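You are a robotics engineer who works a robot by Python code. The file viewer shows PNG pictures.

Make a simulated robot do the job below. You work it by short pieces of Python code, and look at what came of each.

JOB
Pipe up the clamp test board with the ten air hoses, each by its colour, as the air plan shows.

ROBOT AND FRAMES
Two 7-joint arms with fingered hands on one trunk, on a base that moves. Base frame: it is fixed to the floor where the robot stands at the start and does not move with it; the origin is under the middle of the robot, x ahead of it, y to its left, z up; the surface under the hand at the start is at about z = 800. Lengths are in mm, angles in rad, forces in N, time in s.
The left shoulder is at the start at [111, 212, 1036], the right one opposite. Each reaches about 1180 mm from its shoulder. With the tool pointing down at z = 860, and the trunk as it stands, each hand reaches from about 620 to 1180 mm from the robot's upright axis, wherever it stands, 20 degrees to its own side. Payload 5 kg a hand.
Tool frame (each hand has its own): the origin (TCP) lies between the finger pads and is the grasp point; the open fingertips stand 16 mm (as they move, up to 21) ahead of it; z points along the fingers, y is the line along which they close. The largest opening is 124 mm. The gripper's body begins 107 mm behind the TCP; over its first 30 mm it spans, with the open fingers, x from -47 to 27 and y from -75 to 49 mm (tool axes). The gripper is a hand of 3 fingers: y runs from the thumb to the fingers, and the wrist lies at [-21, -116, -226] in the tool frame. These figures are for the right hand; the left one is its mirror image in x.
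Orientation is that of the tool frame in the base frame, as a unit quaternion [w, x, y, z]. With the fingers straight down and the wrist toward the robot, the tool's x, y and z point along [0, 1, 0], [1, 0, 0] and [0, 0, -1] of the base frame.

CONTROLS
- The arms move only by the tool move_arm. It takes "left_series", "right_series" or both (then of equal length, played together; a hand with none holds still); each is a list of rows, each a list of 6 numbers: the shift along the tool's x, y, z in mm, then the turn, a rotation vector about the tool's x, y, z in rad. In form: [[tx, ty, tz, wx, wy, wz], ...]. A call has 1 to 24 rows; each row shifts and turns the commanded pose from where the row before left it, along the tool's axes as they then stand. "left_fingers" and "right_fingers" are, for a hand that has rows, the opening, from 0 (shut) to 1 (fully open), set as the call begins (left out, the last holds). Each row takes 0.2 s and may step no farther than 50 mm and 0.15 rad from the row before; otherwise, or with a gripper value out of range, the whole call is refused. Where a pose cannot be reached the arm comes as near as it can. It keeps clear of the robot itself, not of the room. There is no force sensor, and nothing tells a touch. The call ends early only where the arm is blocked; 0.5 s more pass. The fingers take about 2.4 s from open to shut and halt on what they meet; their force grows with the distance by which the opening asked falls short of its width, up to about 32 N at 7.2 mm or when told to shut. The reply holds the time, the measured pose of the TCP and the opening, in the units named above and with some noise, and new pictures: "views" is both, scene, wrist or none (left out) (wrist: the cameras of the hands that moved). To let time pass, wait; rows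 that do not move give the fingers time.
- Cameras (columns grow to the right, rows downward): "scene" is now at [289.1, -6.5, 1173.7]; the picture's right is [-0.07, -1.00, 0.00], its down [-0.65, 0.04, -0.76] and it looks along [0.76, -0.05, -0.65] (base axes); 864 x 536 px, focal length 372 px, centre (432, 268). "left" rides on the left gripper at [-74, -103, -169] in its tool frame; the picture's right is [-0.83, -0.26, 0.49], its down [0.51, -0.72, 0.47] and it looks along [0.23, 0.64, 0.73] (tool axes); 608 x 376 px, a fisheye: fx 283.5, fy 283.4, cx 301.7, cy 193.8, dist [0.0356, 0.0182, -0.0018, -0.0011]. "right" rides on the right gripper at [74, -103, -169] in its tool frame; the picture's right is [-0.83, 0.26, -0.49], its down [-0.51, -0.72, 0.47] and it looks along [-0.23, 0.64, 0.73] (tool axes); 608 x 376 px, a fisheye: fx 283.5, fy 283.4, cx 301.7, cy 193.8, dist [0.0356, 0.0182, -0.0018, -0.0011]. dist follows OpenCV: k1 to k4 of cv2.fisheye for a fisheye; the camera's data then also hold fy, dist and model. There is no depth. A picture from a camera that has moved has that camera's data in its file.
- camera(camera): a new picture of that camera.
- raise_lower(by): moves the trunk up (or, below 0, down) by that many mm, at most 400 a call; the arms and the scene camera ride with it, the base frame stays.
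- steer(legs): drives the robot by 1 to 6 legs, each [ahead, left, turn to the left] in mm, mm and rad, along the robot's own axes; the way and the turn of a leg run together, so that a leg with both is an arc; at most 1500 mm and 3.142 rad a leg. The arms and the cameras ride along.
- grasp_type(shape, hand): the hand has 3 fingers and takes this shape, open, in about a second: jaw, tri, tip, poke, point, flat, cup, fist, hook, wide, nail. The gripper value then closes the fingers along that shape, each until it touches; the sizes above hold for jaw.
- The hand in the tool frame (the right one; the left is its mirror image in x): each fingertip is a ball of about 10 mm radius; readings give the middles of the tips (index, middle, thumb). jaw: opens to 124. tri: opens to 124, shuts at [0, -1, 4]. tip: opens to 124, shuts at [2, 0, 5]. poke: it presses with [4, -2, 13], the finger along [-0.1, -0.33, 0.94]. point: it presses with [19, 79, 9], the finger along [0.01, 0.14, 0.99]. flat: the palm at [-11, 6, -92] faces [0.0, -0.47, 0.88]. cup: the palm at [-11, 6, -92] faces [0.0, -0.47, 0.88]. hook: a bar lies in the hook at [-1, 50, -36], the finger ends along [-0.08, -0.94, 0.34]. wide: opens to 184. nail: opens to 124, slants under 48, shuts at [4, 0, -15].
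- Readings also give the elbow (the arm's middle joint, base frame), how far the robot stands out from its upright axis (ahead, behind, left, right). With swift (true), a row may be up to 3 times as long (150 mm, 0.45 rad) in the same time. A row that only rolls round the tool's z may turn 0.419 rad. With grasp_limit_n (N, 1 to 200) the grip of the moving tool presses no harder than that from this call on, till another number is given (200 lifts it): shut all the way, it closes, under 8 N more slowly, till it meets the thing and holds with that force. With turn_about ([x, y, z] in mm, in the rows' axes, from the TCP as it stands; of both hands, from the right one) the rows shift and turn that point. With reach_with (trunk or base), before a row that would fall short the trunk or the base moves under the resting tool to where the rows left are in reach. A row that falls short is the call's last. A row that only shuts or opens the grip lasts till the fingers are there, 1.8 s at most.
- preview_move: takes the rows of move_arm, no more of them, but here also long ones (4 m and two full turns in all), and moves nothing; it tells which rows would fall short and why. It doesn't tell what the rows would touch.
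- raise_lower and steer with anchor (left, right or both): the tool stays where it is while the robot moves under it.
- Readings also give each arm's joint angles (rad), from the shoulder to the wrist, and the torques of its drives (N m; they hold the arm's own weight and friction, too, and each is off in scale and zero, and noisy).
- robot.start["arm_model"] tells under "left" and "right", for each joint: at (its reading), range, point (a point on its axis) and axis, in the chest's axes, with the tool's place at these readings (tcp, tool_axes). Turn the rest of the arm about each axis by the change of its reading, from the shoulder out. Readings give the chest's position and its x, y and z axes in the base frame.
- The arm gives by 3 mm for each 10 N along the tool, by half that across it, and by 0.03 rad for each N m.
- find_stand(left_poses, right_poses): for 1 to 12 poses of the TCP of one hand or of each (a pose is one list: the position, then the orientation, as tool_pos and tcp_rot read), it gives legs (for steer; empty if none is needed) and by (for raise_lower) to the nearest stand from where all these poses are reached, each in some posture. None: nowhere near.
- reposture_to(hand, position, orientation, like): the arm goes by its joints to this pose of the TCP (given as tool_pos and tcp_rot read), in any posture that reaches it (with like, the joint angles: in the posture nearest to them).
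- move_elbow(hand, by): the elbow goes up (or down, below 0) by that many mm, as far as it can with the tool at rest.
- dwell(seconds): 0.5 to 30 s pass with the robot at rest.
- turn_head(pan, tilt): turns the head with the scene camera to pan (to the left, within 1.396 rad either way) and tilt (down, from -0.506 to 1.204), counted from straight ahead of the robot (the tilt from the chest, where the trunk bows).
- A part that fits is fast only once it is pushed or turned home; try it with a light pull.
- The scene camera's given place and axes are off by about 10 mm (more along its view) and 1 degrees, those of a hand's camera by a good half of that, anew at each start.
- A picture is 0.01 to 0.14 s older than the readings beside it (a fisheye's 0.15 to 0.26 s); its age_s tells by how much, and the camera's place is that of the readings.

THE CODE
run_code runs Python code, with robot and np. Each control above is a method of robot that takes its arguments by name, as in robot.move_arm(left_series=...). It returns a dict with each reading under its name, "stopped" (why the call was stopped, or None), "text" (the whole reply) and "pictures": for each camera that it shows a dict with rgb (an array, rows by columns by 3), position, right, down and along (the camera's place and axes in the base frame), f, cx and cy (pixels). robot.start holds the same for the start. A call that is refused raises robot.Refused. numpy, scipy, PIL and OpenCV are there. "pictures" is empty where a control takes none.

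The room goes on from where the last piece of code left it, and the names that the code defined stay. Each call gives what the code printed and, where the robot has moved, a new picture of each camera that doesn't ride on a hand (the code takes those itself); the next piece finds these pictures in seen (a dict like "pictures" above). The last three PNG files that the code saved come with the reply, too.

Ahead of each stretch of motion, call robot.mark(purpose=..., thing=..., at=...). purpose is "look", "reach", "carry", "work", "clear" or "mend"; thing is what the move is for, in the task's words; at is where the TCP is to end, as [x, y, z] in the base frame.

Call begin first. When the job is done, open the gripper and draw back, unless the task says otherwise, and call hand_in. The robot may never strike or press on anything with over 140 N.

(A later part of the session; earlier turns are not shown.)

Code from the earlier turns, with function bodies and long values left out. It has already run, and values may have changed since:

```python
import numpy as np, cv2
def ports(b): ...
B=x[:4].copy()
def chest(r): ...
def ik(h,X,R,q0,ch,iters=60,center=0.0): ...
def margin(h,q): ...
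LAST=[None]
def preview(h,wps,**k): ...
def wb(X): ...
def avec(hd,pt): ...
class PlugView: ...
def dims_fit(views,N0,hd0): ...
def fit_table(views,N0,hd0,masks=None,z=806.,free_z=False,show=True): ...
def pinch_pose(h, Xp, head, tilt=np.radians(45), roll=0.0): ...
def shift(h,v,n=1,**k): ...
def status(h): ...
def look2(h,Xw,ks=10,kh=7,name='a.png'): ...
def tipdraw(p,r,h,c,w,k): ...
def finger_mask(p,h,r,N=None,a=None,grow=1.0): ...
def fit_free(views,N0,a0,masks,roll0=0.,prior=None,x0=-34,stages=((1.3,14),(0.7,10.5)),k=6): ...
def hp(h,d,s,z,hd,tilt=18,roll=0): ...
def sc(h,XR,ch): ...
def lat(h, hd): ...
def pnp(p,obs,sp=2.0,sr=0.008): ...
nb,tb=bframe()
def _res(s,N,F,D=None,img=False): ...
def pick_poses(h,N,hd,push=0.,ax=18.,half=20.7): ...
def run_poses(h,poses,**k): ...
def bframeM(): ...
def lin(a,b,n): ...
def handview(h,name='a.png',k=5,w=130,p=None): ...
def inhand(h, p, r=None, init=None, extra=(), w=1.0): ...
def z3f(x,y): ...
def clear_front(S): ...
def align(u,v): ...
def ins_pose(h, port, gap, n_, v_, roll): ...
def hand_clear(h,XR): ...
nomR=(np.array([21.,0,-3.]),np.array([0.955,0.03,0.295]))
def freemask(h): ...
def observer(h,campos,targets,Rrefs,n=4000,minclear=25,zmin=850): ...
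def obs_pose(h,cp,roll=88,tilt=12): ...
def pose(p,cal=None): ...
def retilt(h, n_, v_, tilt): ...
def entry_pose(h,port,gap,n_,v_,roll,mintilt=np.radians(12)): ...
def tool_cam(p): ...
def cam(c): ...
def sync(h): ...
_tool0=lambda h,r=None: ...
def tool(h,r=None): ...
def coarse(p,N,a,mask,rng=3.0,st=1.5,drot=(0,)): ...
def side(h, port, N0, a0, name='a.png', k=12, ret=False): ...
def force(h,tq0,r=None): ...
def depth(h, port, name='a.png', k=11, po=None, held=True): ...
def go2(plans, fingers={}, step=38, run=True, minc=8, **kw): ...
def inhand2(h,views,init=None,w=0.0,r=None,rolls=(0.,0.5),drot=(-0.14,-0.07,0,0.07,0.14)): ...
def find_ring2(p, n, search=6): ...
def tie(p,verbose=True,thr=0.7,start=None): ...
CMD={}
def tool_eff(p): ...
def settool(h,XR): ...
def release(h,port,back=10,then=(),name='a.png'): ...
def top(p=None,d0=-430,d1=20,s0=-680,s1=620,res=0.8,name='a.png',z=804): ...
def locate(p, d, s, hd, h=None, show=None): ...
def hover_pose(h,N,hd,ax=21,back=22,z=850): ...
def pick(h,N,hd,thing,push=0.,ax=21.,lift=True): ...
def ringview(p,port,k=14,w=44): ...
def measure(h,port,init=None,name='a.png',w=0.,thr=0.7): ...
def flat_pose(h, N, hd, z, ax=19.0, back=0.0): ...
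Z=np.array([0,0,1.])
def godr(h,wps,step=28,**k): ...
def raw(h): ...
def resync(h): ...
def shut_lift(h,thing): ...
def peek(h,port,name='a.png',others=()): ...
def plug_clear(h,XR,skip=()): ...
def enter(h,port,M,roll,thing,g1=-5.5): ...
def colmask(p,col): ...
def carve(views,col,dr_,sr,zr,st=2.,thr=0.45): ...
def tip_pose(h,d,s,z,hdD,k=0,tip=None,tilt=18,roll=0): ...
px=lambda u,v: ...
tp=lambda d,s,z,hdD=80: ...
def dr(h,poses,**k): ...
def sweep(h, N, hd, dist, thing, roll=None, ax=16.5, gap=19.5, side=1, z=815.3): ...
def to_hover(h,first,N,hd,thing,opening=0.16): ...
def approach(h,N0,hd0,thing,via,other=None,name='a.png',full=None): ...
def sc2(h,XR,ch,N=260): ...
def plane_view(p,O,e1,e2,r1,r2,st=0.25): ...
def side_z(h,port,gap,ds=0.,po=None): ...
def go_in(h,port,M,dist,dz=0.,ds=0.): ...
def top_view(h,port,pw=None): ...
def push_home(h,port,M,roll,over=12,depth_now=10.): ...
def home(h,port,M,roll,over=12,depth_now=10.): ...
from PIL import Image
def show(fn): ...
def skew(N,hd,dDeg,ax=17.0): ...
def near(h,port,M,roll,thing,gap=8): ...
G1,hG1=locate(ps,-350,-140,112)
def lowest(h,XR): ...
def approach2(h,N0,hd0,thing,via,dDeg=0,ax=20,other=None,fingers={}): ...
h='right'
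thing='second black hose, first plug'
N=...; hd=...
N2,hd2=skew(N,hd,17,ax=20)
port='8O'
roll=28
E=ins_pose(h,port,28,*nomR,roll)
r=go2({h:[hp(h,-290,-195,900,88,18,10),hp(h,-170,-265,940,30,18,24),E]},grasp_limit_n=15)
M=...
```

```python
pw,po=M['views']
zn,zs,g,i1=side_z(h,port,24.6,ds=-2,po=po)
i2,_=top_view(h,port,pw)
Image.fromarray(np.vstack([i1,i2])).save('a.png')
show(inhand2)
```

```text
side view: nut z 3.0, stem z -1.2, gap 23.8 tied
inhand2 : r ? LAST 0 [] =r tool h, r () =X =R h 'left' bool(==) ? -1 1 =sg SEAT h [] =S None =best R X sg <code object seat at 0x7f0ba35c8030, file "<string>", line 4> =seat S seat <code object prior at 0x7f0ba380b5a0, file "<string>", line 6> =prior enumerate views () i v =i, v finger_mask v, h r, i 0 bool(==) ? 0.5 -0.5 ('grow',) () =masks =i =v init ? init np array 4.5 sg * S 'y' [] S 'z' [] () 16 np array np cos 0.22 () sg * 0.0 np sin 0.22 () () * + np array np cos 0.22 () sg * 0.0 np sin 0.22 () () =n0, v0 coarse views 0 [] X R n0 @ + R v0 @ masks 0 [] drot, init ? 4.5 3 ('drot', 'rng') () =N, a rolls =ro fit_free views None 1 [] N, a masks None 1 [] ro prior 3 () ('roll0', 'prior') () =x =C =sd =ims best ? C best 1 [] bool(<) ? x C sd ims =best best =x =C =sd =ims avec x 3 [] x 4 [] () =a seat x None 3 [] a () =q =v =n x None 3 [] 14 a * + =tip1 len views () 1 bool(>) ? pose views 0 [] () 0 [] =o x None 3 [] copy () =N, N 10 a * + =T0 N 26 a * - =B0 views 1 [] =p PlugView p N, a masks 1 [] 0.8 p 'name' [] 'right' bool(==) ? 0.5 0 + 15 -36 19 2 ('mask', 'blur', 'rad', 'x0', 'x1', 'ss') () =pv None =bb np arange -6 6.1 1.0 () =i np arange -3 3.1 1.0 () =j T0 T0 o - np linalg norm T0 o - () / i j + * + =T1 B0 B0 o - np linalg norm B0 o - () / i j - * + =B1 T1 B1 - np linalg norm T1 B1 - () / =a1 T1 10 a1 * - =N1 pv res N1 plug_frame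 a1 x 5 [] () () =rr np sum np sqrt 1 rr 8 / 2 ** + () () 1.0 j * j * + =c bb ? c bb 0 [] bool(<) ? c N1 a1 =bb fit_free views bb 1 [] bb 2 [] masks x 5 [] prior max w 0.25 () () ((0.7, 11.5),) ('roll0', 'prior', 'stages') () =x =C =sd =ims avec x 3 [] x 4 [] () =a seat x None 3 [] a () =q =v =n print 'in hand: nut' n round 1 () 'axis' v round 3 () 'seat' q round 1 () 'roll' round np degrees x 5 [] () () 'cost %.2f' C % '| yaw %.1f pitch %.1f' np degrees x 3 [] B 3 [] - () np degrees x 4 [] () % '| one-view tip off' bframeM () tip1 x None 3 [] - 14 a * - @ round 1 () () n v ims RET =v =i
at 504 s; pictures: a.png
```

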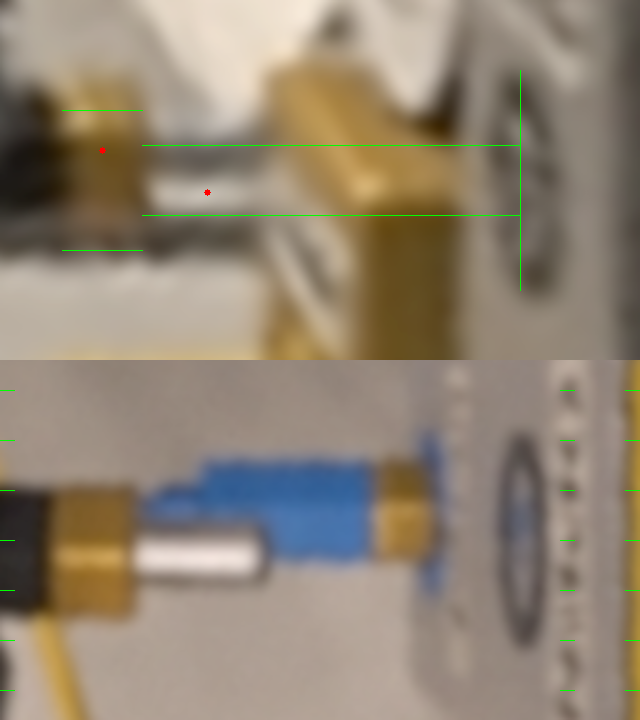

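```python
def fixz(h,port,M,ztip,znut=None):
    X,R=tool(h); o=pose(M['views'][0])[0]; z0=ports(B)[port][2]
    if znut is None: znut=ztip
    T=X+R@(M['n']+14*M['v']); Nn=X+R@(M['n']-4*M['v'])
    T=o+(T-o)*(z0+ztip-o[2])/(T[2]-o[2]); Nn=o+(Nn-o)*(z0+znut-o[2])/(Nn[2]-o[2])
    a=(T-Nn)/np.linalg.norm(T-Nn)
    M['v']=R.T@a; M['n']=R.T@(T-14*a-X)
    print('n',M['n'].round(1),'v',M['v'].round(3),'tip',(bframeM()@(T-ports(B)[port])).round(1))
fixz(h,port,M,2.7)
near(h,port,M,roll,thing,gap=10)
```

```text
n [23.2  1.3 -4.4] v [0.96 0.08 0.28] tip [-24.1  -2.6   2.7]
  side view: nut z 0.5, stem z 2.5, gap 9.2 tied
at 505 s; pictures: scene, a.png
```

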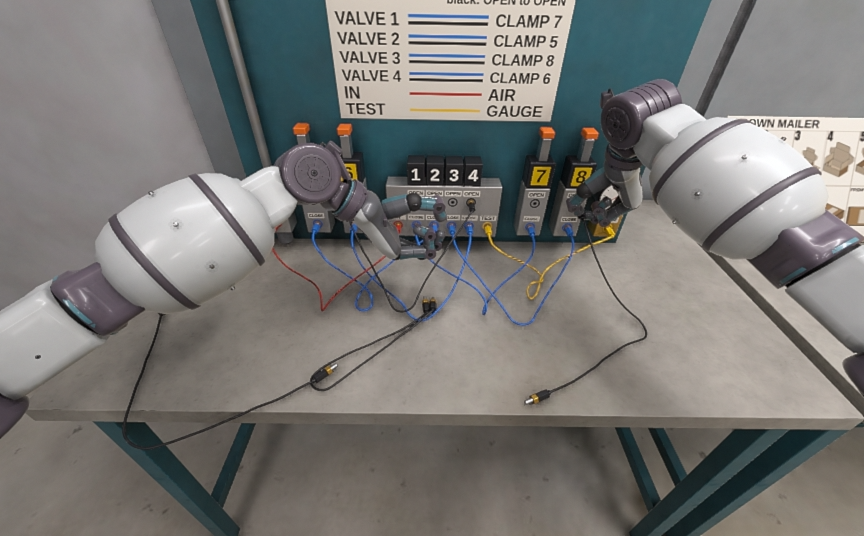

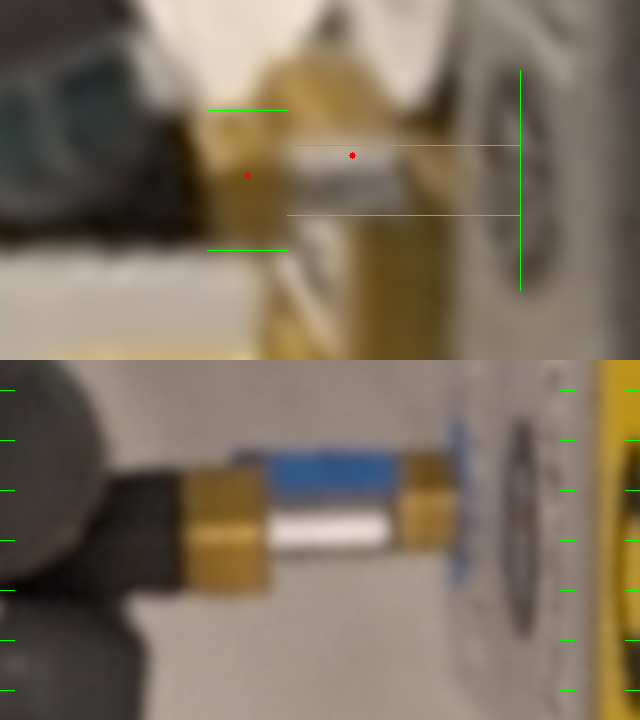

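```python
F,d=go_in(h,port,M,16.5,dz=-0.5,ds=-0.3)
```

```text
entered: F [ 4.4  1.6 -0.5]
  depth: nut 10.0 mm before the face, pitch 3, cost 2.01
at 506 s; pictures: scene, a.png
```

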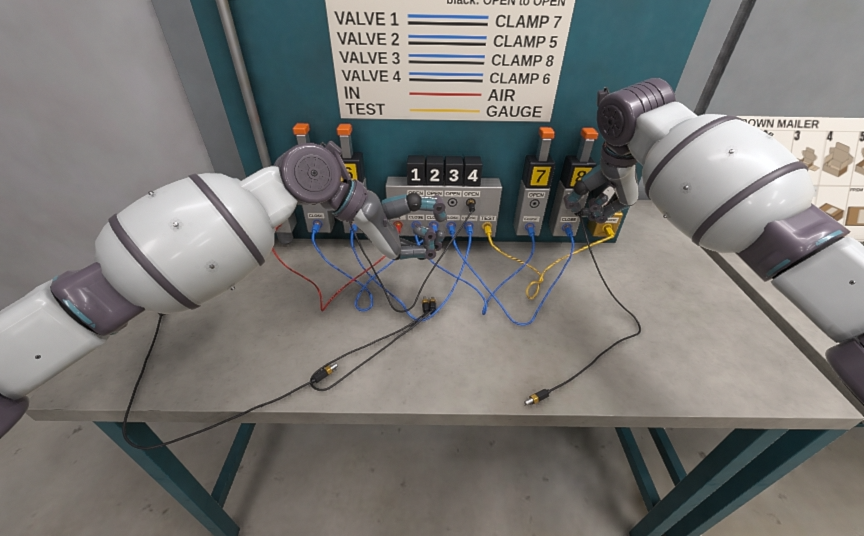

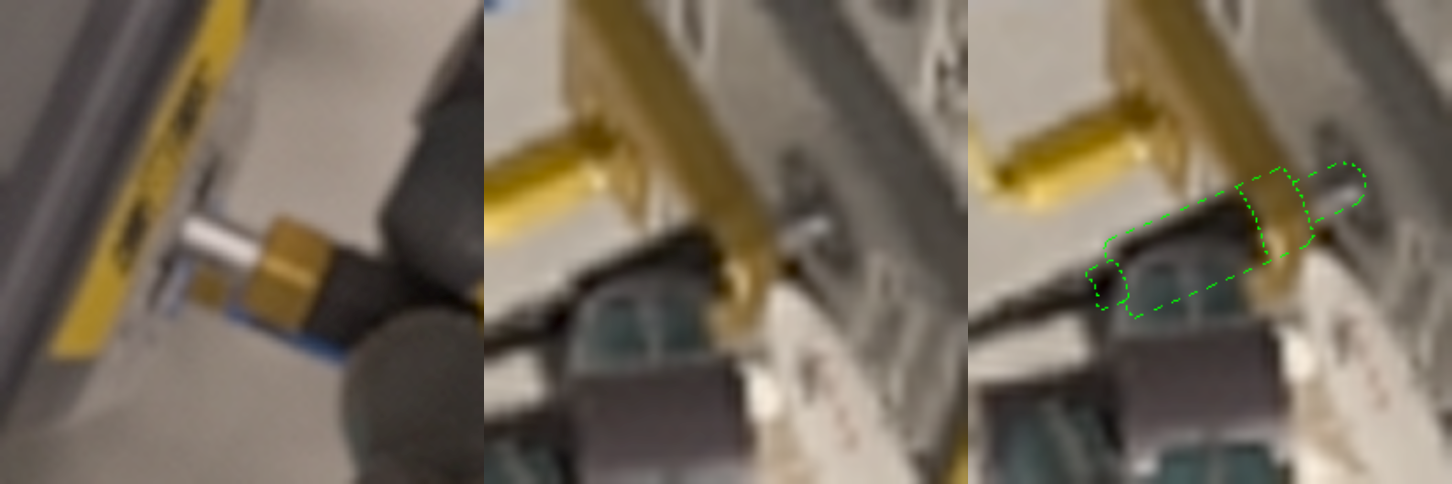

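```python
zn,zs,g,i1=side_z(h,port,-4); i2,pw=top_view(h,port); Image.fromarray(np.vstack([i1,i2])).save('a.png')
```

```text
side view: nut z -6.8, stem z -5.8, gap -6.0 tied
at 506 s; pictures: a.png
```

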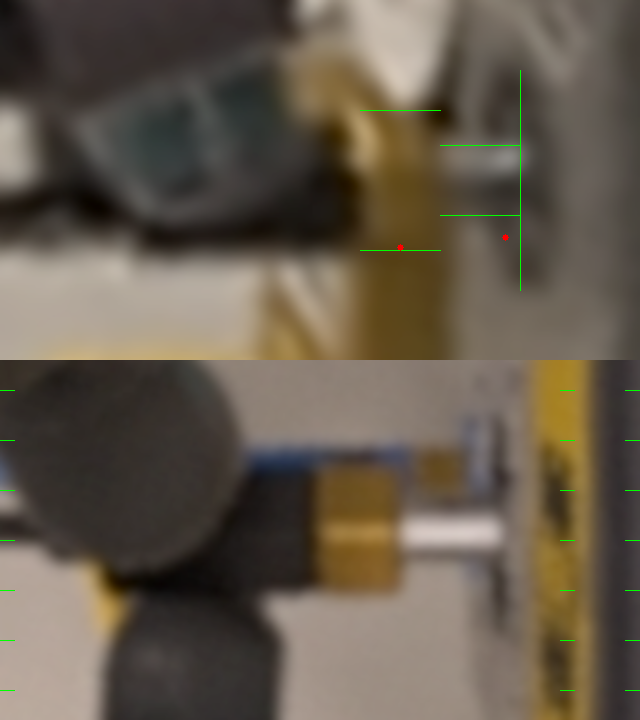

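```python
F,d=home(h,port,M,roll,over=12,depth_now=10)
zn,zs,g,i1=side_z(h,port,-13); i2,pw=top_view(h,port); Image.fromarray(np.vstack([i1,i2])).save('b.png')
```

```text
offset [ 1.  -0.3 -0.5]
half way: F [14.6  1.6  1.9]
pushed: F [24.2  1.5  3.3] tips [5.6, 11.5, -13.7] [-3.2, -13.8, -17.7]
  depth: nut 8.0 mm before the face, pitch 3, cost 1.82
  side view: nut z 0.8, stem z 2.0, gap -10.2 tied
at 508 s; pictures: scene, a.png, b.png
```

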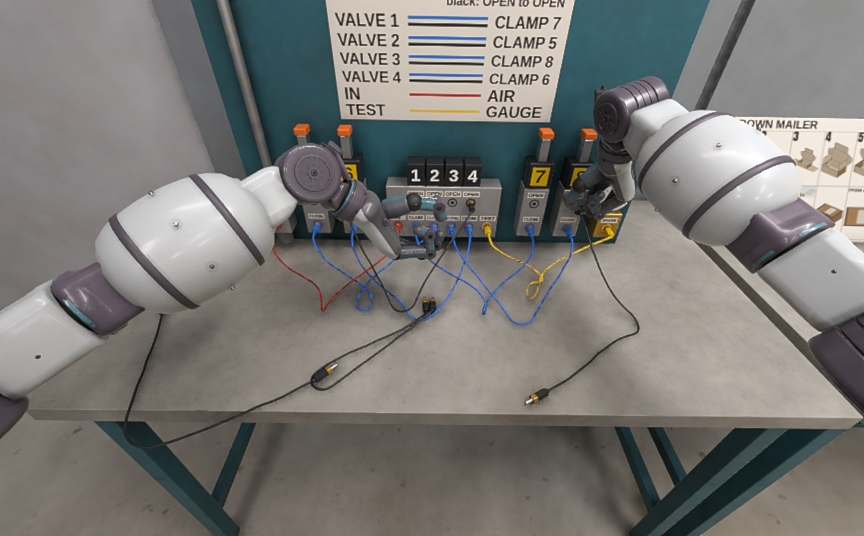

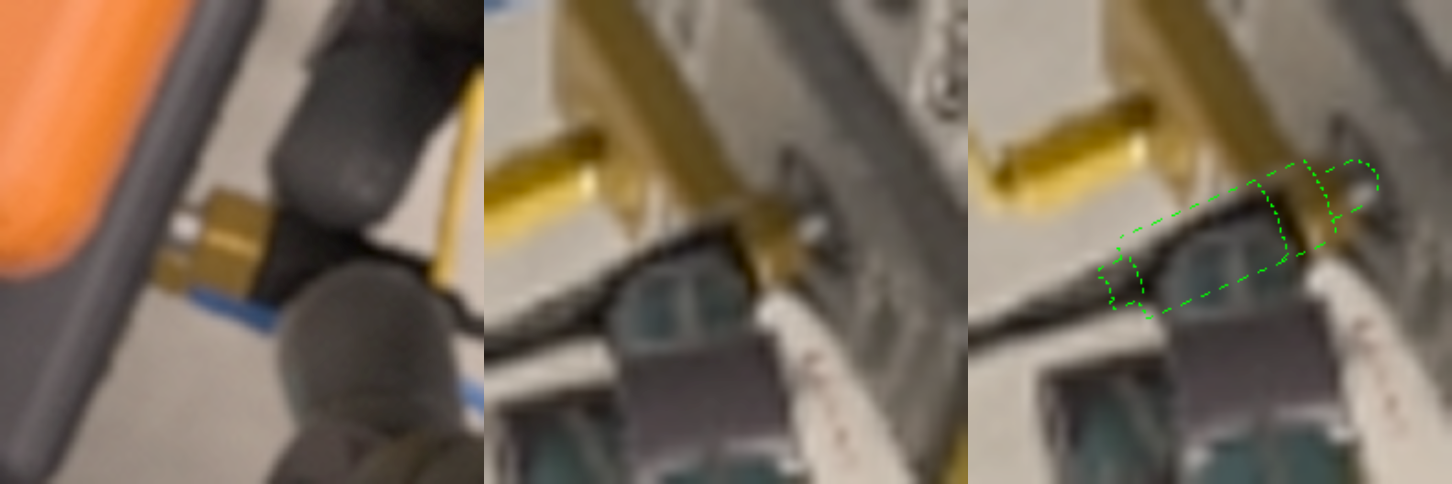

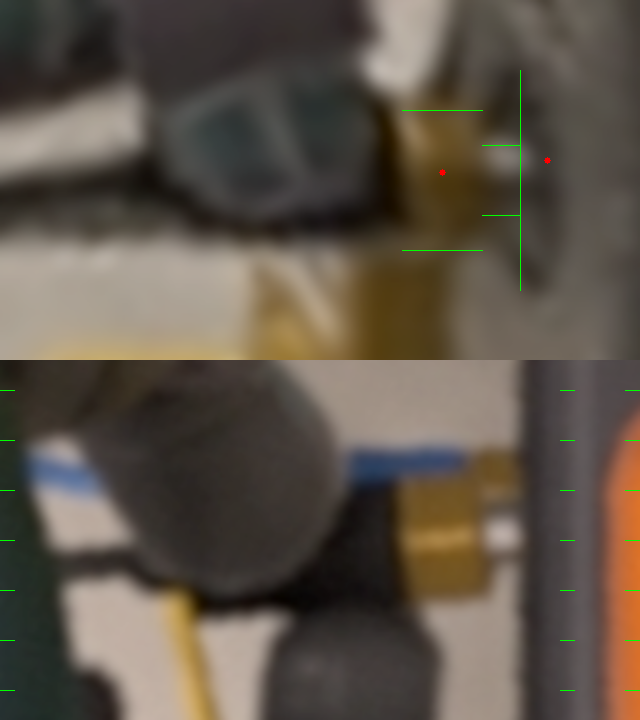

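```python
X,R=CMD[h]
T=(X+2.5*tb-1.0*Z+1.0*nb,R); T2=(X+3.0*tb-1.2*Z+3.0*nb,R)
robot.mark(purpose='work',thing=thing+' into 8O',at=T2[0].tolist())
r=dr(h,[T,T2]); print(force(h,M['tq']).round(1), r[h+'_fingertips'])
zn,zs,g,i1=side_z(h,port,-13); i2,pw=top_view(h,port); Image.fromarray(np.vstack([i1,i2])).save('b.png')
```

```text
[24.   5.1  0.7] [[5.6, 11.5, -13.7], [-12.5, -2.1, -70.9], [-1.9, -14.3, -16.6]]
  side view: nut z 0.0, stem z 1.2, gap -11.5 tied
at 509 s; pictures: scene, b.png
```

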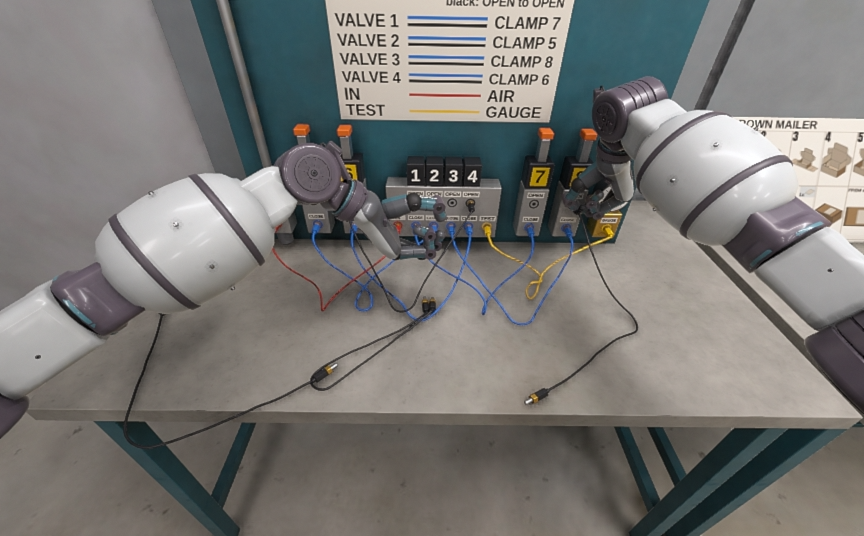

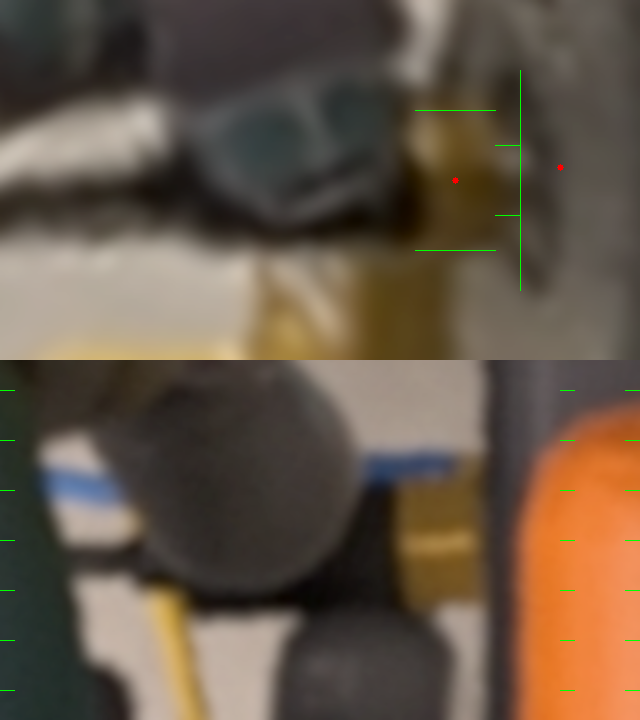

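```python
X,R=CMD[h]
T=(X-0.8*tb+1.5*nb,R); T2=(X-1.0*tb+3.5*nb,R)
r=dr(h,[T,T2]); print(force(h,M['tq']).round(1), r[h+'_fingertips'])
zn,zs,g,i1=side_z(h,port,-13); i2,pw=top_view(h,port); Image.fromarray(np.vstack([i1,i2])).save('b.png')
```

```text
[29.5  4.2  1. ] [[5.6, 11.5, -13.7], [-12.5, -2.1, -70.9], [-2.8, -14.0, -17.6]]
  side view: nut z 0.2, stem z -1.8, gap -14.5 tied
at 510 s; pictures: scene, b.png
```

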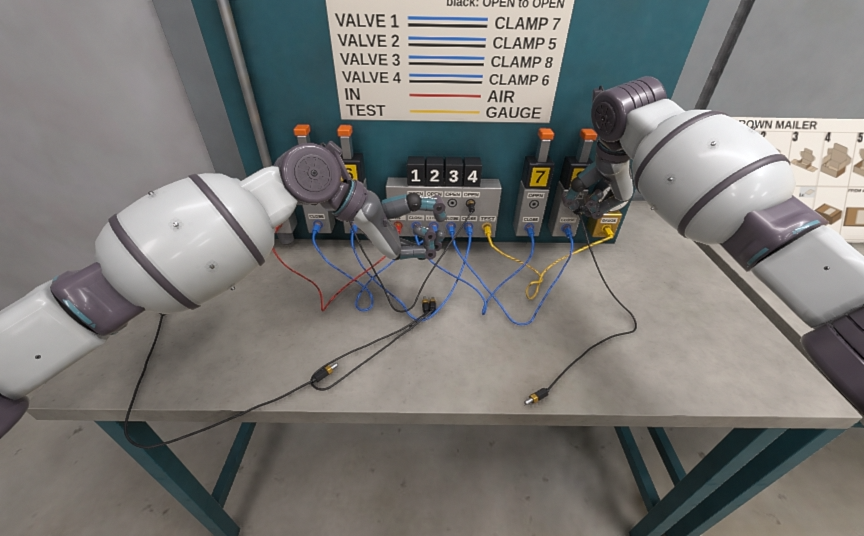

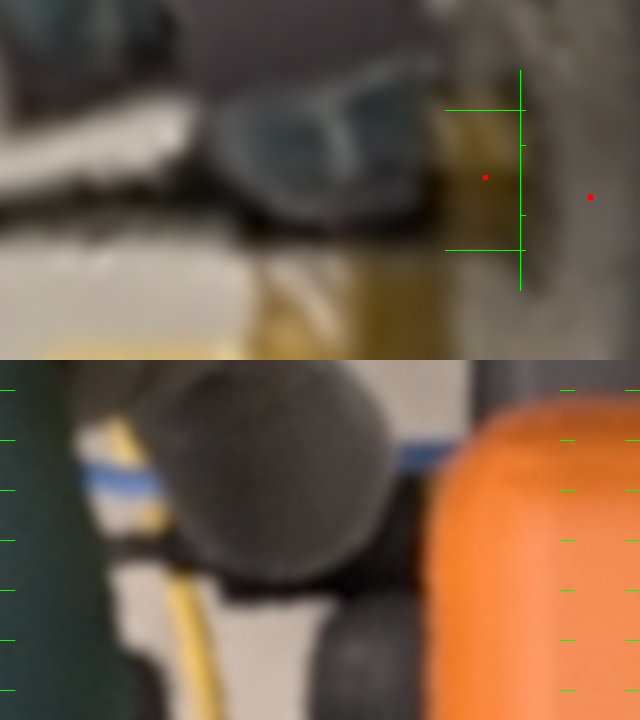

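```python
X,R=CMD[h]; CMD[h]=(X-1.0*tb,R); 
print(np.round(wb(tool(h)[0]),1), np.round(wb(X),1)); CMD[h]=(X,R)
release(h,port,back=13)
```

```text
[ -12.  -278.9  925.6] [  -1.8 -277.9  924.1]
unloaded F [-3.9  5.5 -1.1] opened 22.3
  depth: nut 1.0 mm before the face, pitch 3, cost 1.71
  depth: nut 0.5 mm before the face, pitch 3, cost 1.39
at 513 s; pictures: scene, a.png
```

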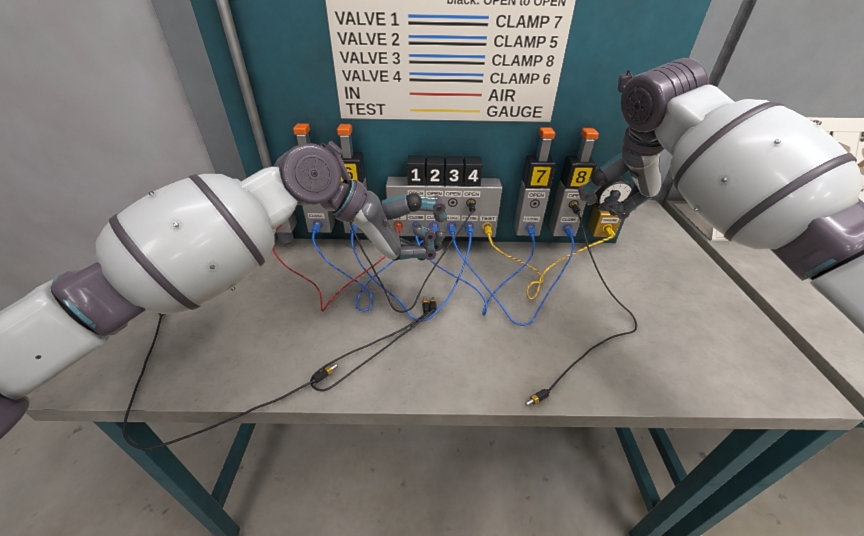

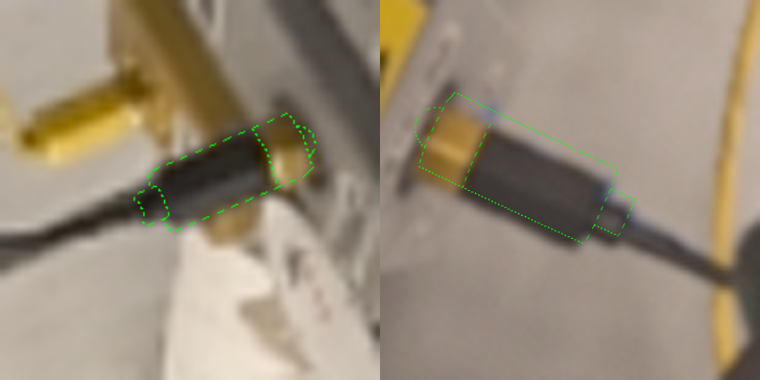

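```python
CMD[h]=LAST[0][h+'_raw']; settool(h,CMD[h])
ps=cam('scene'); tie(ps)
G2,hG2=locate(ps,-398,-138,115)
top(ps,-440,-150,-450,80,0.5,'a.png')
ch=chest(LAST[0])
for rl in (-35,-30,-25,-20,-14):
    print(rl,[sc2('right',ins_pose('right','3O',g,*nomR,rl),ch) for g in (100,28,-14,-26)],plug_clear('right',ins_pose('right','3O',-14,*nomR,rl)))
```

```text
scene rings ['3O', '7O'] rms 0.00 cal [  0.9 -11.5  11.4] [ 0.28  0.51 -0.7 ]
plug at [-399.5 -136.1  806. ] heading 122.2 cost 1.16
-35 [0.01, 0.1, 0.15, 0.12] {'1C': 34.6, '4O': 18.4, '2C': 24.3}
-30 [-1, 0.17, 0.15, 0.18] {'1C': 37.4, '4O': 17.0, '2C': 28.6}
-25 [0.03, 0.21, 0.15, 0.2] {'4O': 13.8, '2C': 32.9}
-20 [0.03, 0.18, 0.2, 0.2] {'4O': 10.6, '2C': 37.2}
-14 [0.11, 0.29, 0.32, 0.33] {'4O': 6.7}
at 513 s; pictures: a.png
```

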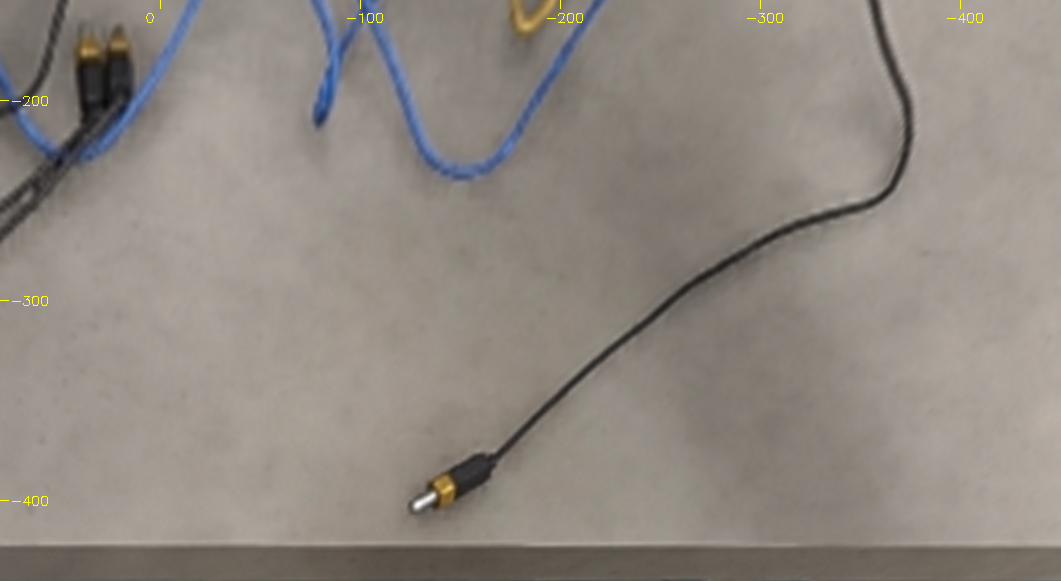

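```python
h='right'; thing='second black hose, second plug'
N,hd,p=approach2(h,G2,hG2,thing,[hp(h,-200,-285,955,40,18,16),hp(h,-335,-215,900,95,18,0)],dDeg=0,ax=21,other={'left':[obs_pose('left',(-125,410,1085))]})
```

```text
left rows 18 clear board/parts/bench [150. 111. 110.]
right rows 18 clear board/parts/bench [90. 57. 39.]
between arms 271
right err [0.2 2.6 0.3] q [ 1.35  1.21 -1.03  2.16  1.2  -0.83  0.59] open 21.6
left err [ 1.3 -2.   1.1] q [ 1.52  0.91 -0.84  1.52  1.92 -1.23  2.16] open 20.5
right no rings
plug at [-395.5 -136.6  806. ] heading 121.2 cost 0.40
at 517 s; pictures: scene, a.png, b.png
```

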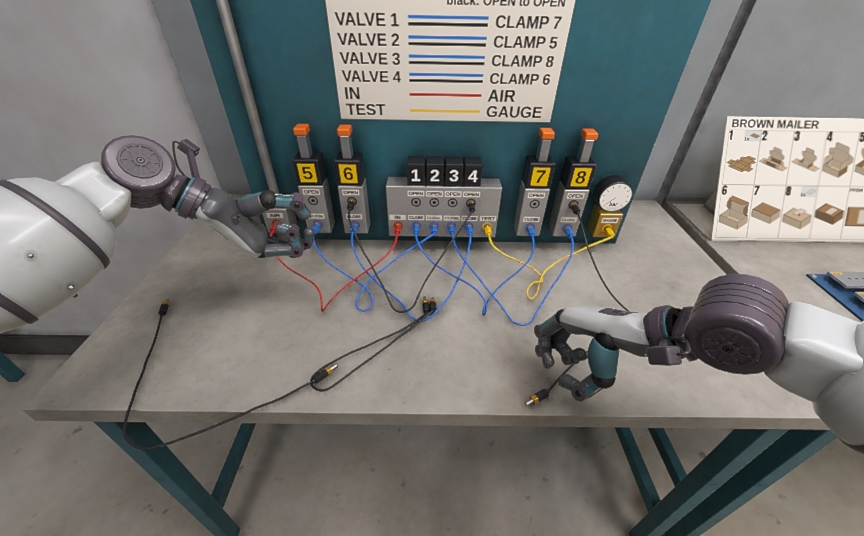

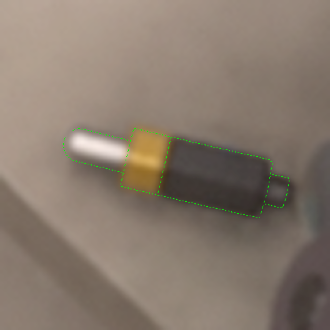

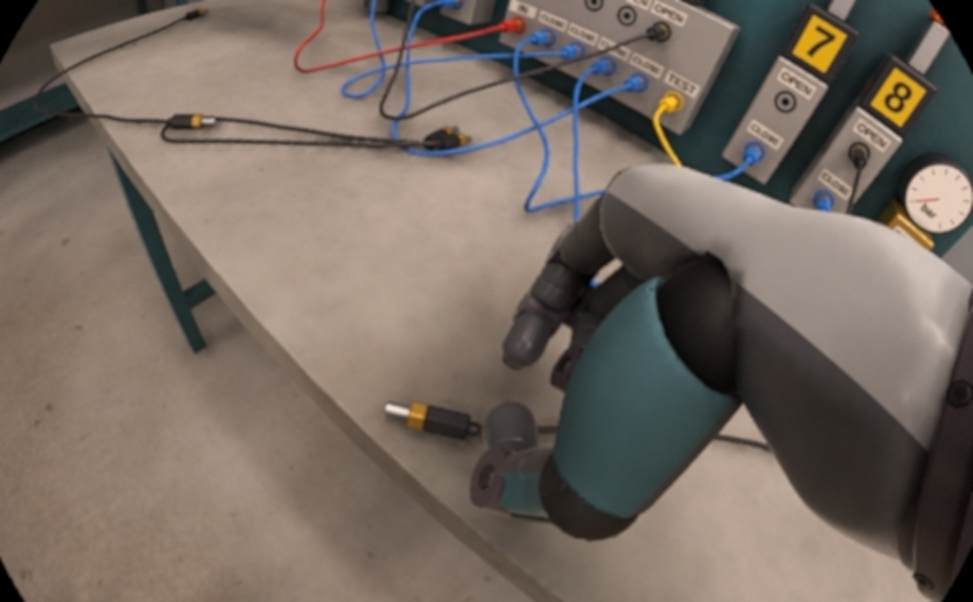

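```python
r=pick(h,N,hd,thing)
handview(h)
```

```text
shut: open 8.4 tips [5.5, 11.5, -15.3] [2.5, -15.7, -17.2]
lifted: open 7.2
at 521 s; pictures: scene, a.png
```

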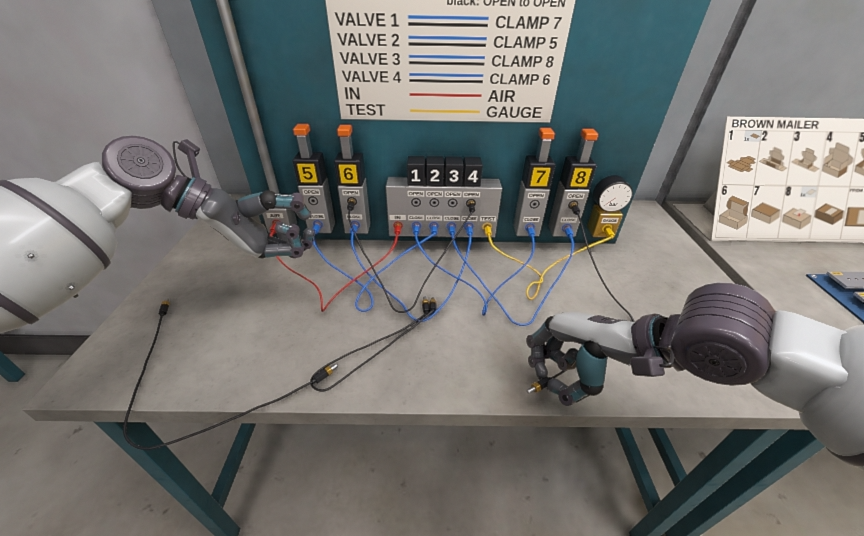

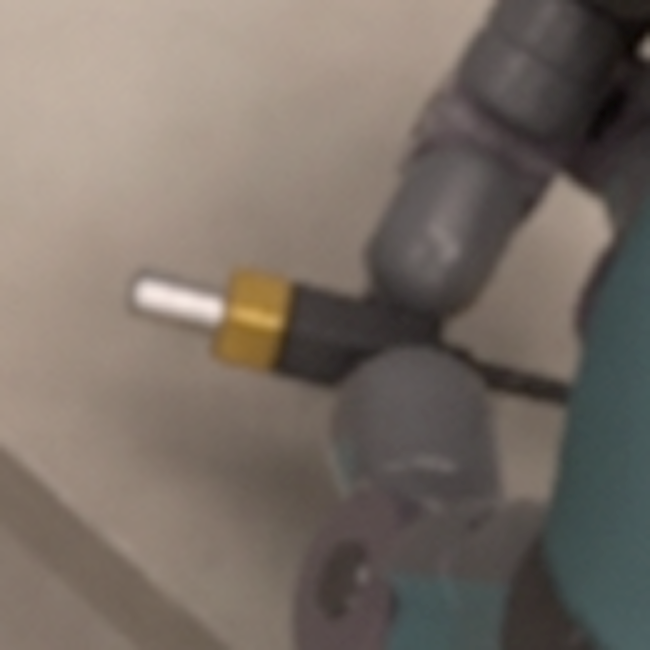

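```python
port='3O'; roll=-15
E=ins_pose(h,port,33,*nomR,roll)
robot.mark(purpose='carry',thing=thing+' to valve 3 OPEN',at=E[0].tolist())
r=go2({h:[hp(h,-335,-95,915,82,18,4),hp(h,-205,-35,945,30,18,3),hp(h,-120,-22,942,7,18,-6),E]},grasp_limit_n=15)
if r: M=measure(h,port)
```

```text
right rows 19 clear board/parts/bench [76. 53. 43.]
between arms 48
right err [ 0.2 -1.6  2.3] q [ 2.16  0.11 -1.83  1.1   0.96 -1.95  2.5 ] open 5.1
in hand: nut [26.7 -3.6 -6. ] axis [0.94 0.   0.34] seat [  4.5  -3.7 -14. ] roll 0 cost 5.44 | yaw 0.0 pitch -3.0 | one-view tip off [-0.6 -5.7 -6. ]
  rings ['1O', '2O', '3O'] 4 tip from 3O [-28.9   0.1   1.8]
at 525 s; pictures: scene, a.png
```

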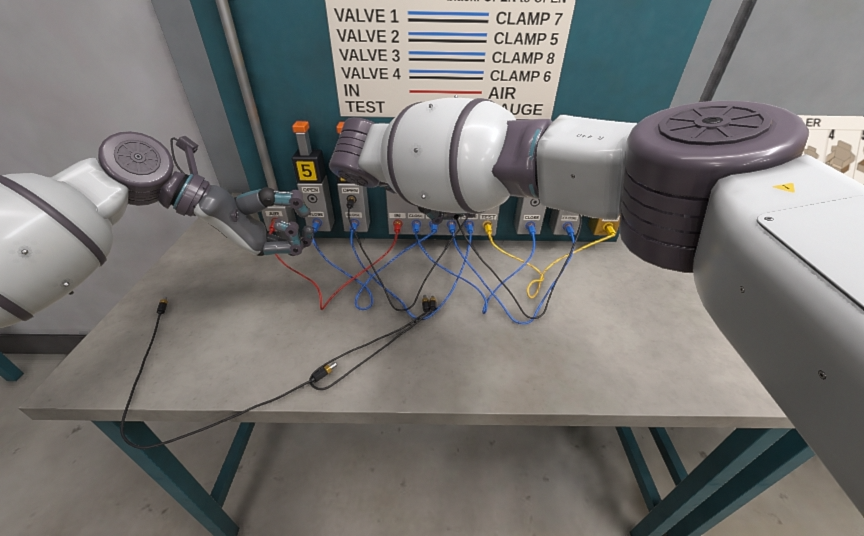

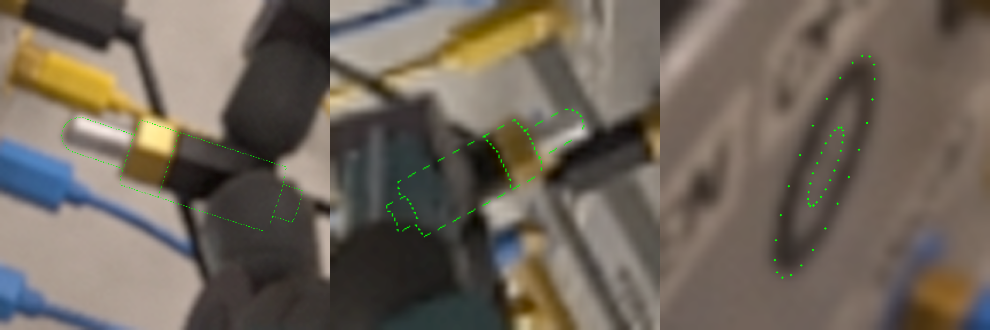

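```python
pw,po=M['views']
zn,zs,g,i1=side_z(h,port,28,ds=0,po=po)
def pv(p,O,e1,e2,r1=(-70,10),r2=(-18,18)):
    I,dd,ss=plane_view(p,O,e1,e2,r1,r2)
    im=np.clip(I,0,255).astype(np.uint8)[::-1]
    im=cv2.resize(((im/255.)**0.75*255).astype(np.uint8),None,fx=2.5,fy=2.5).copy()
    for s in range(-15,16,5):
        y=int((r2[1]-s)*10)
        for x in range(0,im.shape[1],100): cv2.line(im,(x,y),(x+(12 if s==0 else 5),y),(0,255,0),1)
    return im
P=ports(B)[port]
Image.fromarray(np.vstack([pv(po,P,nb,Z),pv(pw,P,nb,tb)])).save('a.png')
print(wb(pose(pw)[0]),wb(pose(po)[0]))
```

```text
side view: nut z 3.0, stem z 4.8, gap 27.8 tied
[ -44.94  118.72 1071.19] [-127.26  402.06 1085.91]
at 525 s; pictures: a.png
```

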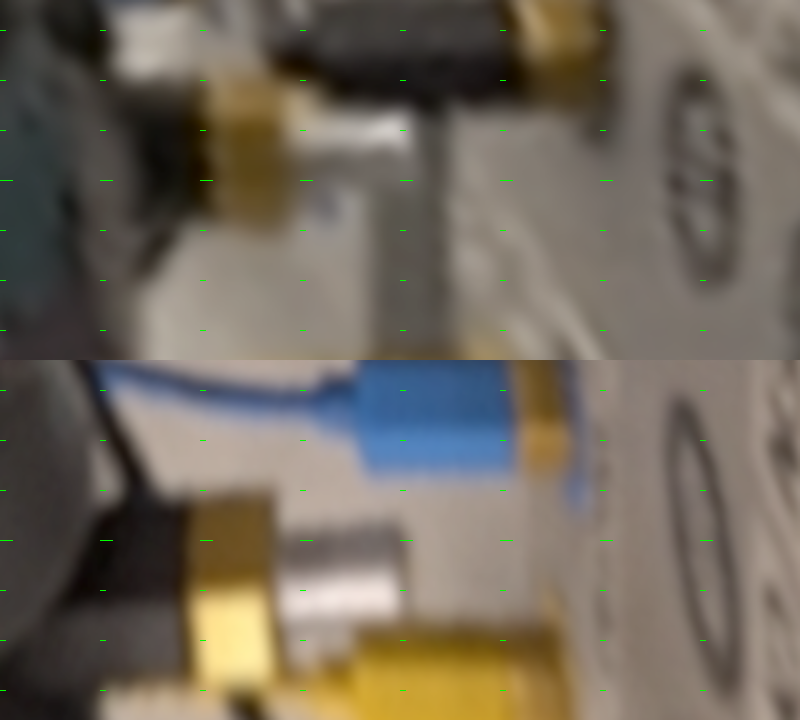

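```python
masks=[finger_mask(pw,h,LAST[0],grow=0.5),finger_mask(po,h,LAST[0],grow=-0.5)]
res=[]
for yw,pt,s0,z0 in ((7.7,2.7,-1.5,2.0),(3,-2,-1.0,2.2),(5,0,-1.5,2.0)):
  for ro in (0.0,0.26,0.52,0.78):
    a0=avec(B[3]+np.radians(yw),np.radians(pt)); N0=P-42.5*nb+s0*tb+z0*Z
    x,C,sd,ims=fit_free([pw,po],N0,a0,masks,roll0=ro,stages=((0.7,10.5),))
    a=avec(x[3],x[4]); print('nut',(bframeM()@(x[:3]-P)).round(1),'tip',(bframeM()@(x[:3]+14*a-P)).round(1),'yaw %.1f pitch %.1f roll %.0f cost %.2f'%(np.degrees(x[3]-B[3]),np.degrees(x[4]),np.degrees(x[5]),C))
    res.append((C,x,ims))
C,x,ims=min(res,key=lambda t:t[0]); Image.fromarray(np.hstack(ims)).resize((1320,660)).save('a.png')
```

```text
nut [-42.4   0.7   3. ] tip [-28.6   2.7   3.6] yaw 8.5 pitch 2.6 roll -1 cost 4.95
nut [-42.4   0.7   3. ] tip [-28.6   2.7   3.6] yaw 8.2 pitch 2.5 roll -1 cost 4.94
nut [-42.4   1.    3.3] tip [-28.6   3.    3.9] yaw 8.4 pitch 2.7 roll 59 cost 4.95
nut [-42.3   0.8   3.1] tip [-28.5   2.9   3.9] yaw 8.7 pitch 3.4 roll 60 cost 4.95
nut [-42.4   0.1   2.7] tip [-28.6   2.    3.3] yaw 7.5 pitch 2.5 roll -2 cost 4.88
nut [-42.4   0.9   3.2] tip [-28.6   2.9   3.8] yaw 8.2 pitch 2.6 roll -1 cost 4.88
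nut [-42.4   0.4   2.8] tip [-28.6   2.4   3.5] yaw 8.2 pitch 2.8 roll 59 cost 4.88
nut [-42.4   1.    3.3] tip [-28.6   3.    4. ] yaw 8.2 pitch 2.8 roll 59 cost 4.88
nut [-42.4   0.8   3.1] tip [-28.6   2.7   3.6] yaw 7.9 pitch 2.2 roll -1 cost 4.98
nut [-42.4   1.1   3.4] tip [-28.6   3.1   4.1] yaw 8.1 pitch 2.8 roll -1 cost 4.98
nut [-42.3   0.5   2.8] tip [-28.5   2.4   3.5] yaw 7.8 pitch 2.7 roll 60 cost 4.98
nut [-42.4   0.6   3.1] tip [-28.5   2.6   3.8] yaw 8.2 pitch 2.8 roll 58 cost 4.98
at 525 s; pictures: a.png
```

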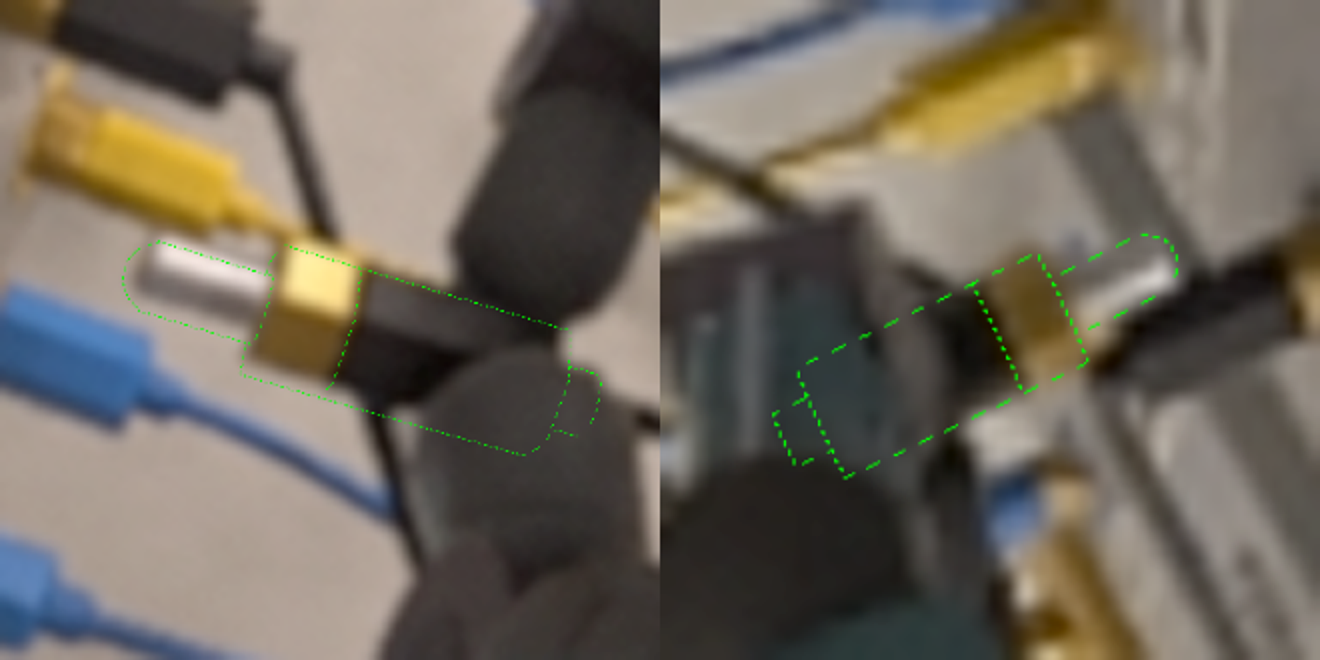

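```python
X,R=tool(h)
a=avec(B[3]+np.radians(7),np.radians(2.5)); T=P-28.6*nb+0.8*tb+2.9*Z
M['v']=R.T@a; M['n']=R.T@(T-14*a-X); print(M['n'].round(1),M['v'].round(3))
ch=chest(LAST[0]); q=np.array(LAST[0][h+'_joint angles'])
for rl in (-15,-12,-9):
    out=[]
    for g in (9,-6,-14,-26):
        E=entry_pose(h,port,g,M['n'],M['v'],rl); q2,e,er,pts=ik(h,*E,q,ch); out.append((round(float(np.min(margin(h,q2))),2),round(e,1)))
    E=entry_pose(h,port,-14,M['n'],M['v'],rl)
    print(rl,out,plug_clear(h,E),hand_clear(h,E), preview(h,[entry_pose(h,port,9,M['n'],M['v'],rl),entry_pose(h,port,-28,M['n'],M['v'],rl)]))
```

```text
[26.9 -2.7 -5.4] [ 0.97 -0.09  0.22]
-15 [(0.04, np.float64(0.0)), (0.07, np.float64(0.0)), (0.09, np.float64(0.0)), (0.13, np.float64(0.0))] {'4O': 5.3, '2C': 39.7} [  6.  10. 121.] every row is in reach
right fingertips at the last pose, as now bent (base frame): [[882.0, -106.0, 942.0], [847.0, -81.0, 987.0], [875.0, -80.0, 937.0]]
-12 [(0.05, np.float64(0.0)), (0.09, np.float64(0.0)), (0.11, np.float64(0.0)), (0.14, np.float64(0.0))] {'4O': 3.3} [  6.  10. 123.] every row is in reach
right fingertips at the last pose, as now bent (base frame): [[882.0, -106.0, 942.0], [848.0, -84.0, 988.0], [875.0, -81.0, 938.0]]
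-9 [(0.07, np.float64(0.0)), (0.1, np.float64(0.0)), (0.12, np.float64(0.0)), (0.15, np.float64(0.0))] {'4O': 1.3} [  6.  10. 126.] every row is in reach
right fingertips at the last pose, as now bent (base frame): [[882.0, -106.0, 941.0], [848.0, -86.0, 989.0], [875.0, -81.0, 939.0]]
at 525 s; pictures: scene
```

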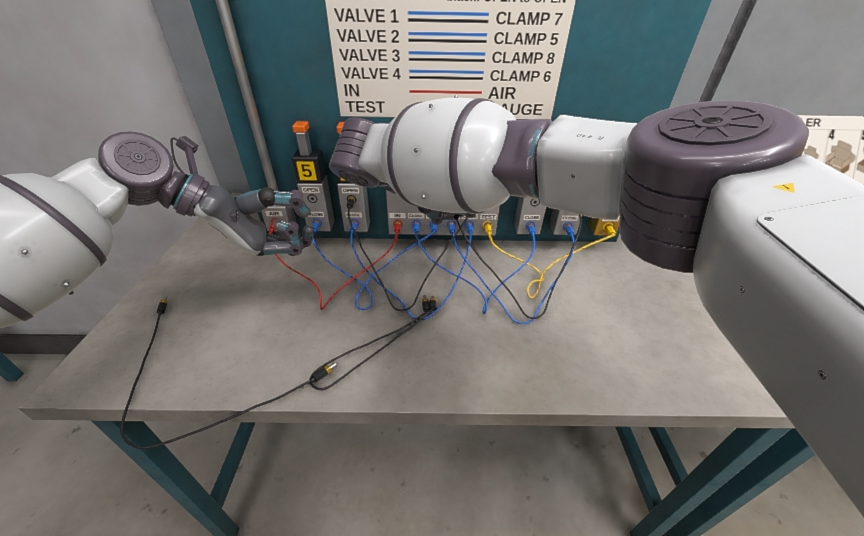

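```python
for yw in (7,5,3.5):
  a=avec(B[3]+np.radians(yw),np.radians(1.0)); v_=R.T@a; n_=R.T@(T-14*a-X)
  for tl in (15,18,21):
    n2,v2=retilt(h,n_,v_,np.radians(tl)); out=[]
    for g in (9,-6,-14,-26):
        E=ins_pose(h,port,g,n2,v2,-15); q2,e,er,pts=ik(h,*E,q,ch); out.append(round(float(np.min(margin(h,q2))),2))
    E=ins_pose(h,port,-14,n2,v2,-15)
    print(yw,round(np.degrees(np.arcsin(v_[2])),1),tl,out,plug_clear(h,E),hand_clear(h,E),q2.round(2))
print([j['range'] for j in robot.start['arm_model']['right']['joints']] if 'joints' in robot.start['arm_model']['right'] else robot.start['arm_model']['right'].keys())
```

```text
7 14.2 15 [0.04, 0.08, 0.1, 0.13] {'4O': 4.3, '2C': 38.4} [ 13.  10. 120.] [ 2.11 -0.09 -1.84  0.63  0.95 -1.88  2.37]
7 14.2 18 [0.05, 0.09, 0.1, 0.13] {'4O': 4.3, '2C': 38.1} [ 22.  11. 119.] [ 2.12 -0.06 -1.84  0.7   0.93 -1.87  2.44]
7 14.2 21 [0.06, 0.09, 0.11, 0.14] {'4O': 4.2, '2C': 37.8} [ 32.  11. 119.] [ 2.12 -0.03 -1.85  0.77  0.91 -1.87  2.49]
5 14.7 15 [0.06, 0.09, 0.11, 0.14] {'4O': 3.9, '2C': 38.3} [ 16.  12. 120.] [ 2.12 -0.07 -1.84  0.67  0.95 -1.87  2.36]
5 14.7 18 [0.07, 0.1, 0.12, 0.14] {'4O': 3.8, '2C': 37.9} [ 26.  12. 119.] [ 2.12 -0.04 -1.84  0.75  0.93 -1.86  2.42]
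5 14.7 21 [0.08, 0.11, 0.12, 0.15] {'4O': 3.7, '2C': 37.6} [ 36.  13. 119.] [ 2.12 -0.01 -1.85  0.81  0.91 -1.85  2.48]
3.5 15.1 15 [0.07, 0.1, 0.12, 0.15] {'4O': 3.6, '2C': 38.1} [ 19.  13. 120.] [ 2.12 -0.05 -1.84  0.7   0.95 -1.86  2.35]
3.5 15.1 18 [0.08, 0.11, 0.12, 0.15] {'4O': 3.5, '2C': 37.8} [ 29.  13. 119.] [ 2.13 -0.02 -1.84  0.77  0.93 -1.85  2.41]
3.5 15.1 21 [0.09, 0.12, 0.13, 0.16] {'4O': 3.4, '2C': 37.5} [ 38.  13. 119.] [ 2.13  0.   -1.85  0.84  0.9  -1.85  2.47]
dict_keys(['at', 'range', 'point', 'axis', 'slides', 'tcp', 'tool_axes'])
at 525 s; pictures: none, as the robot has not moved
```

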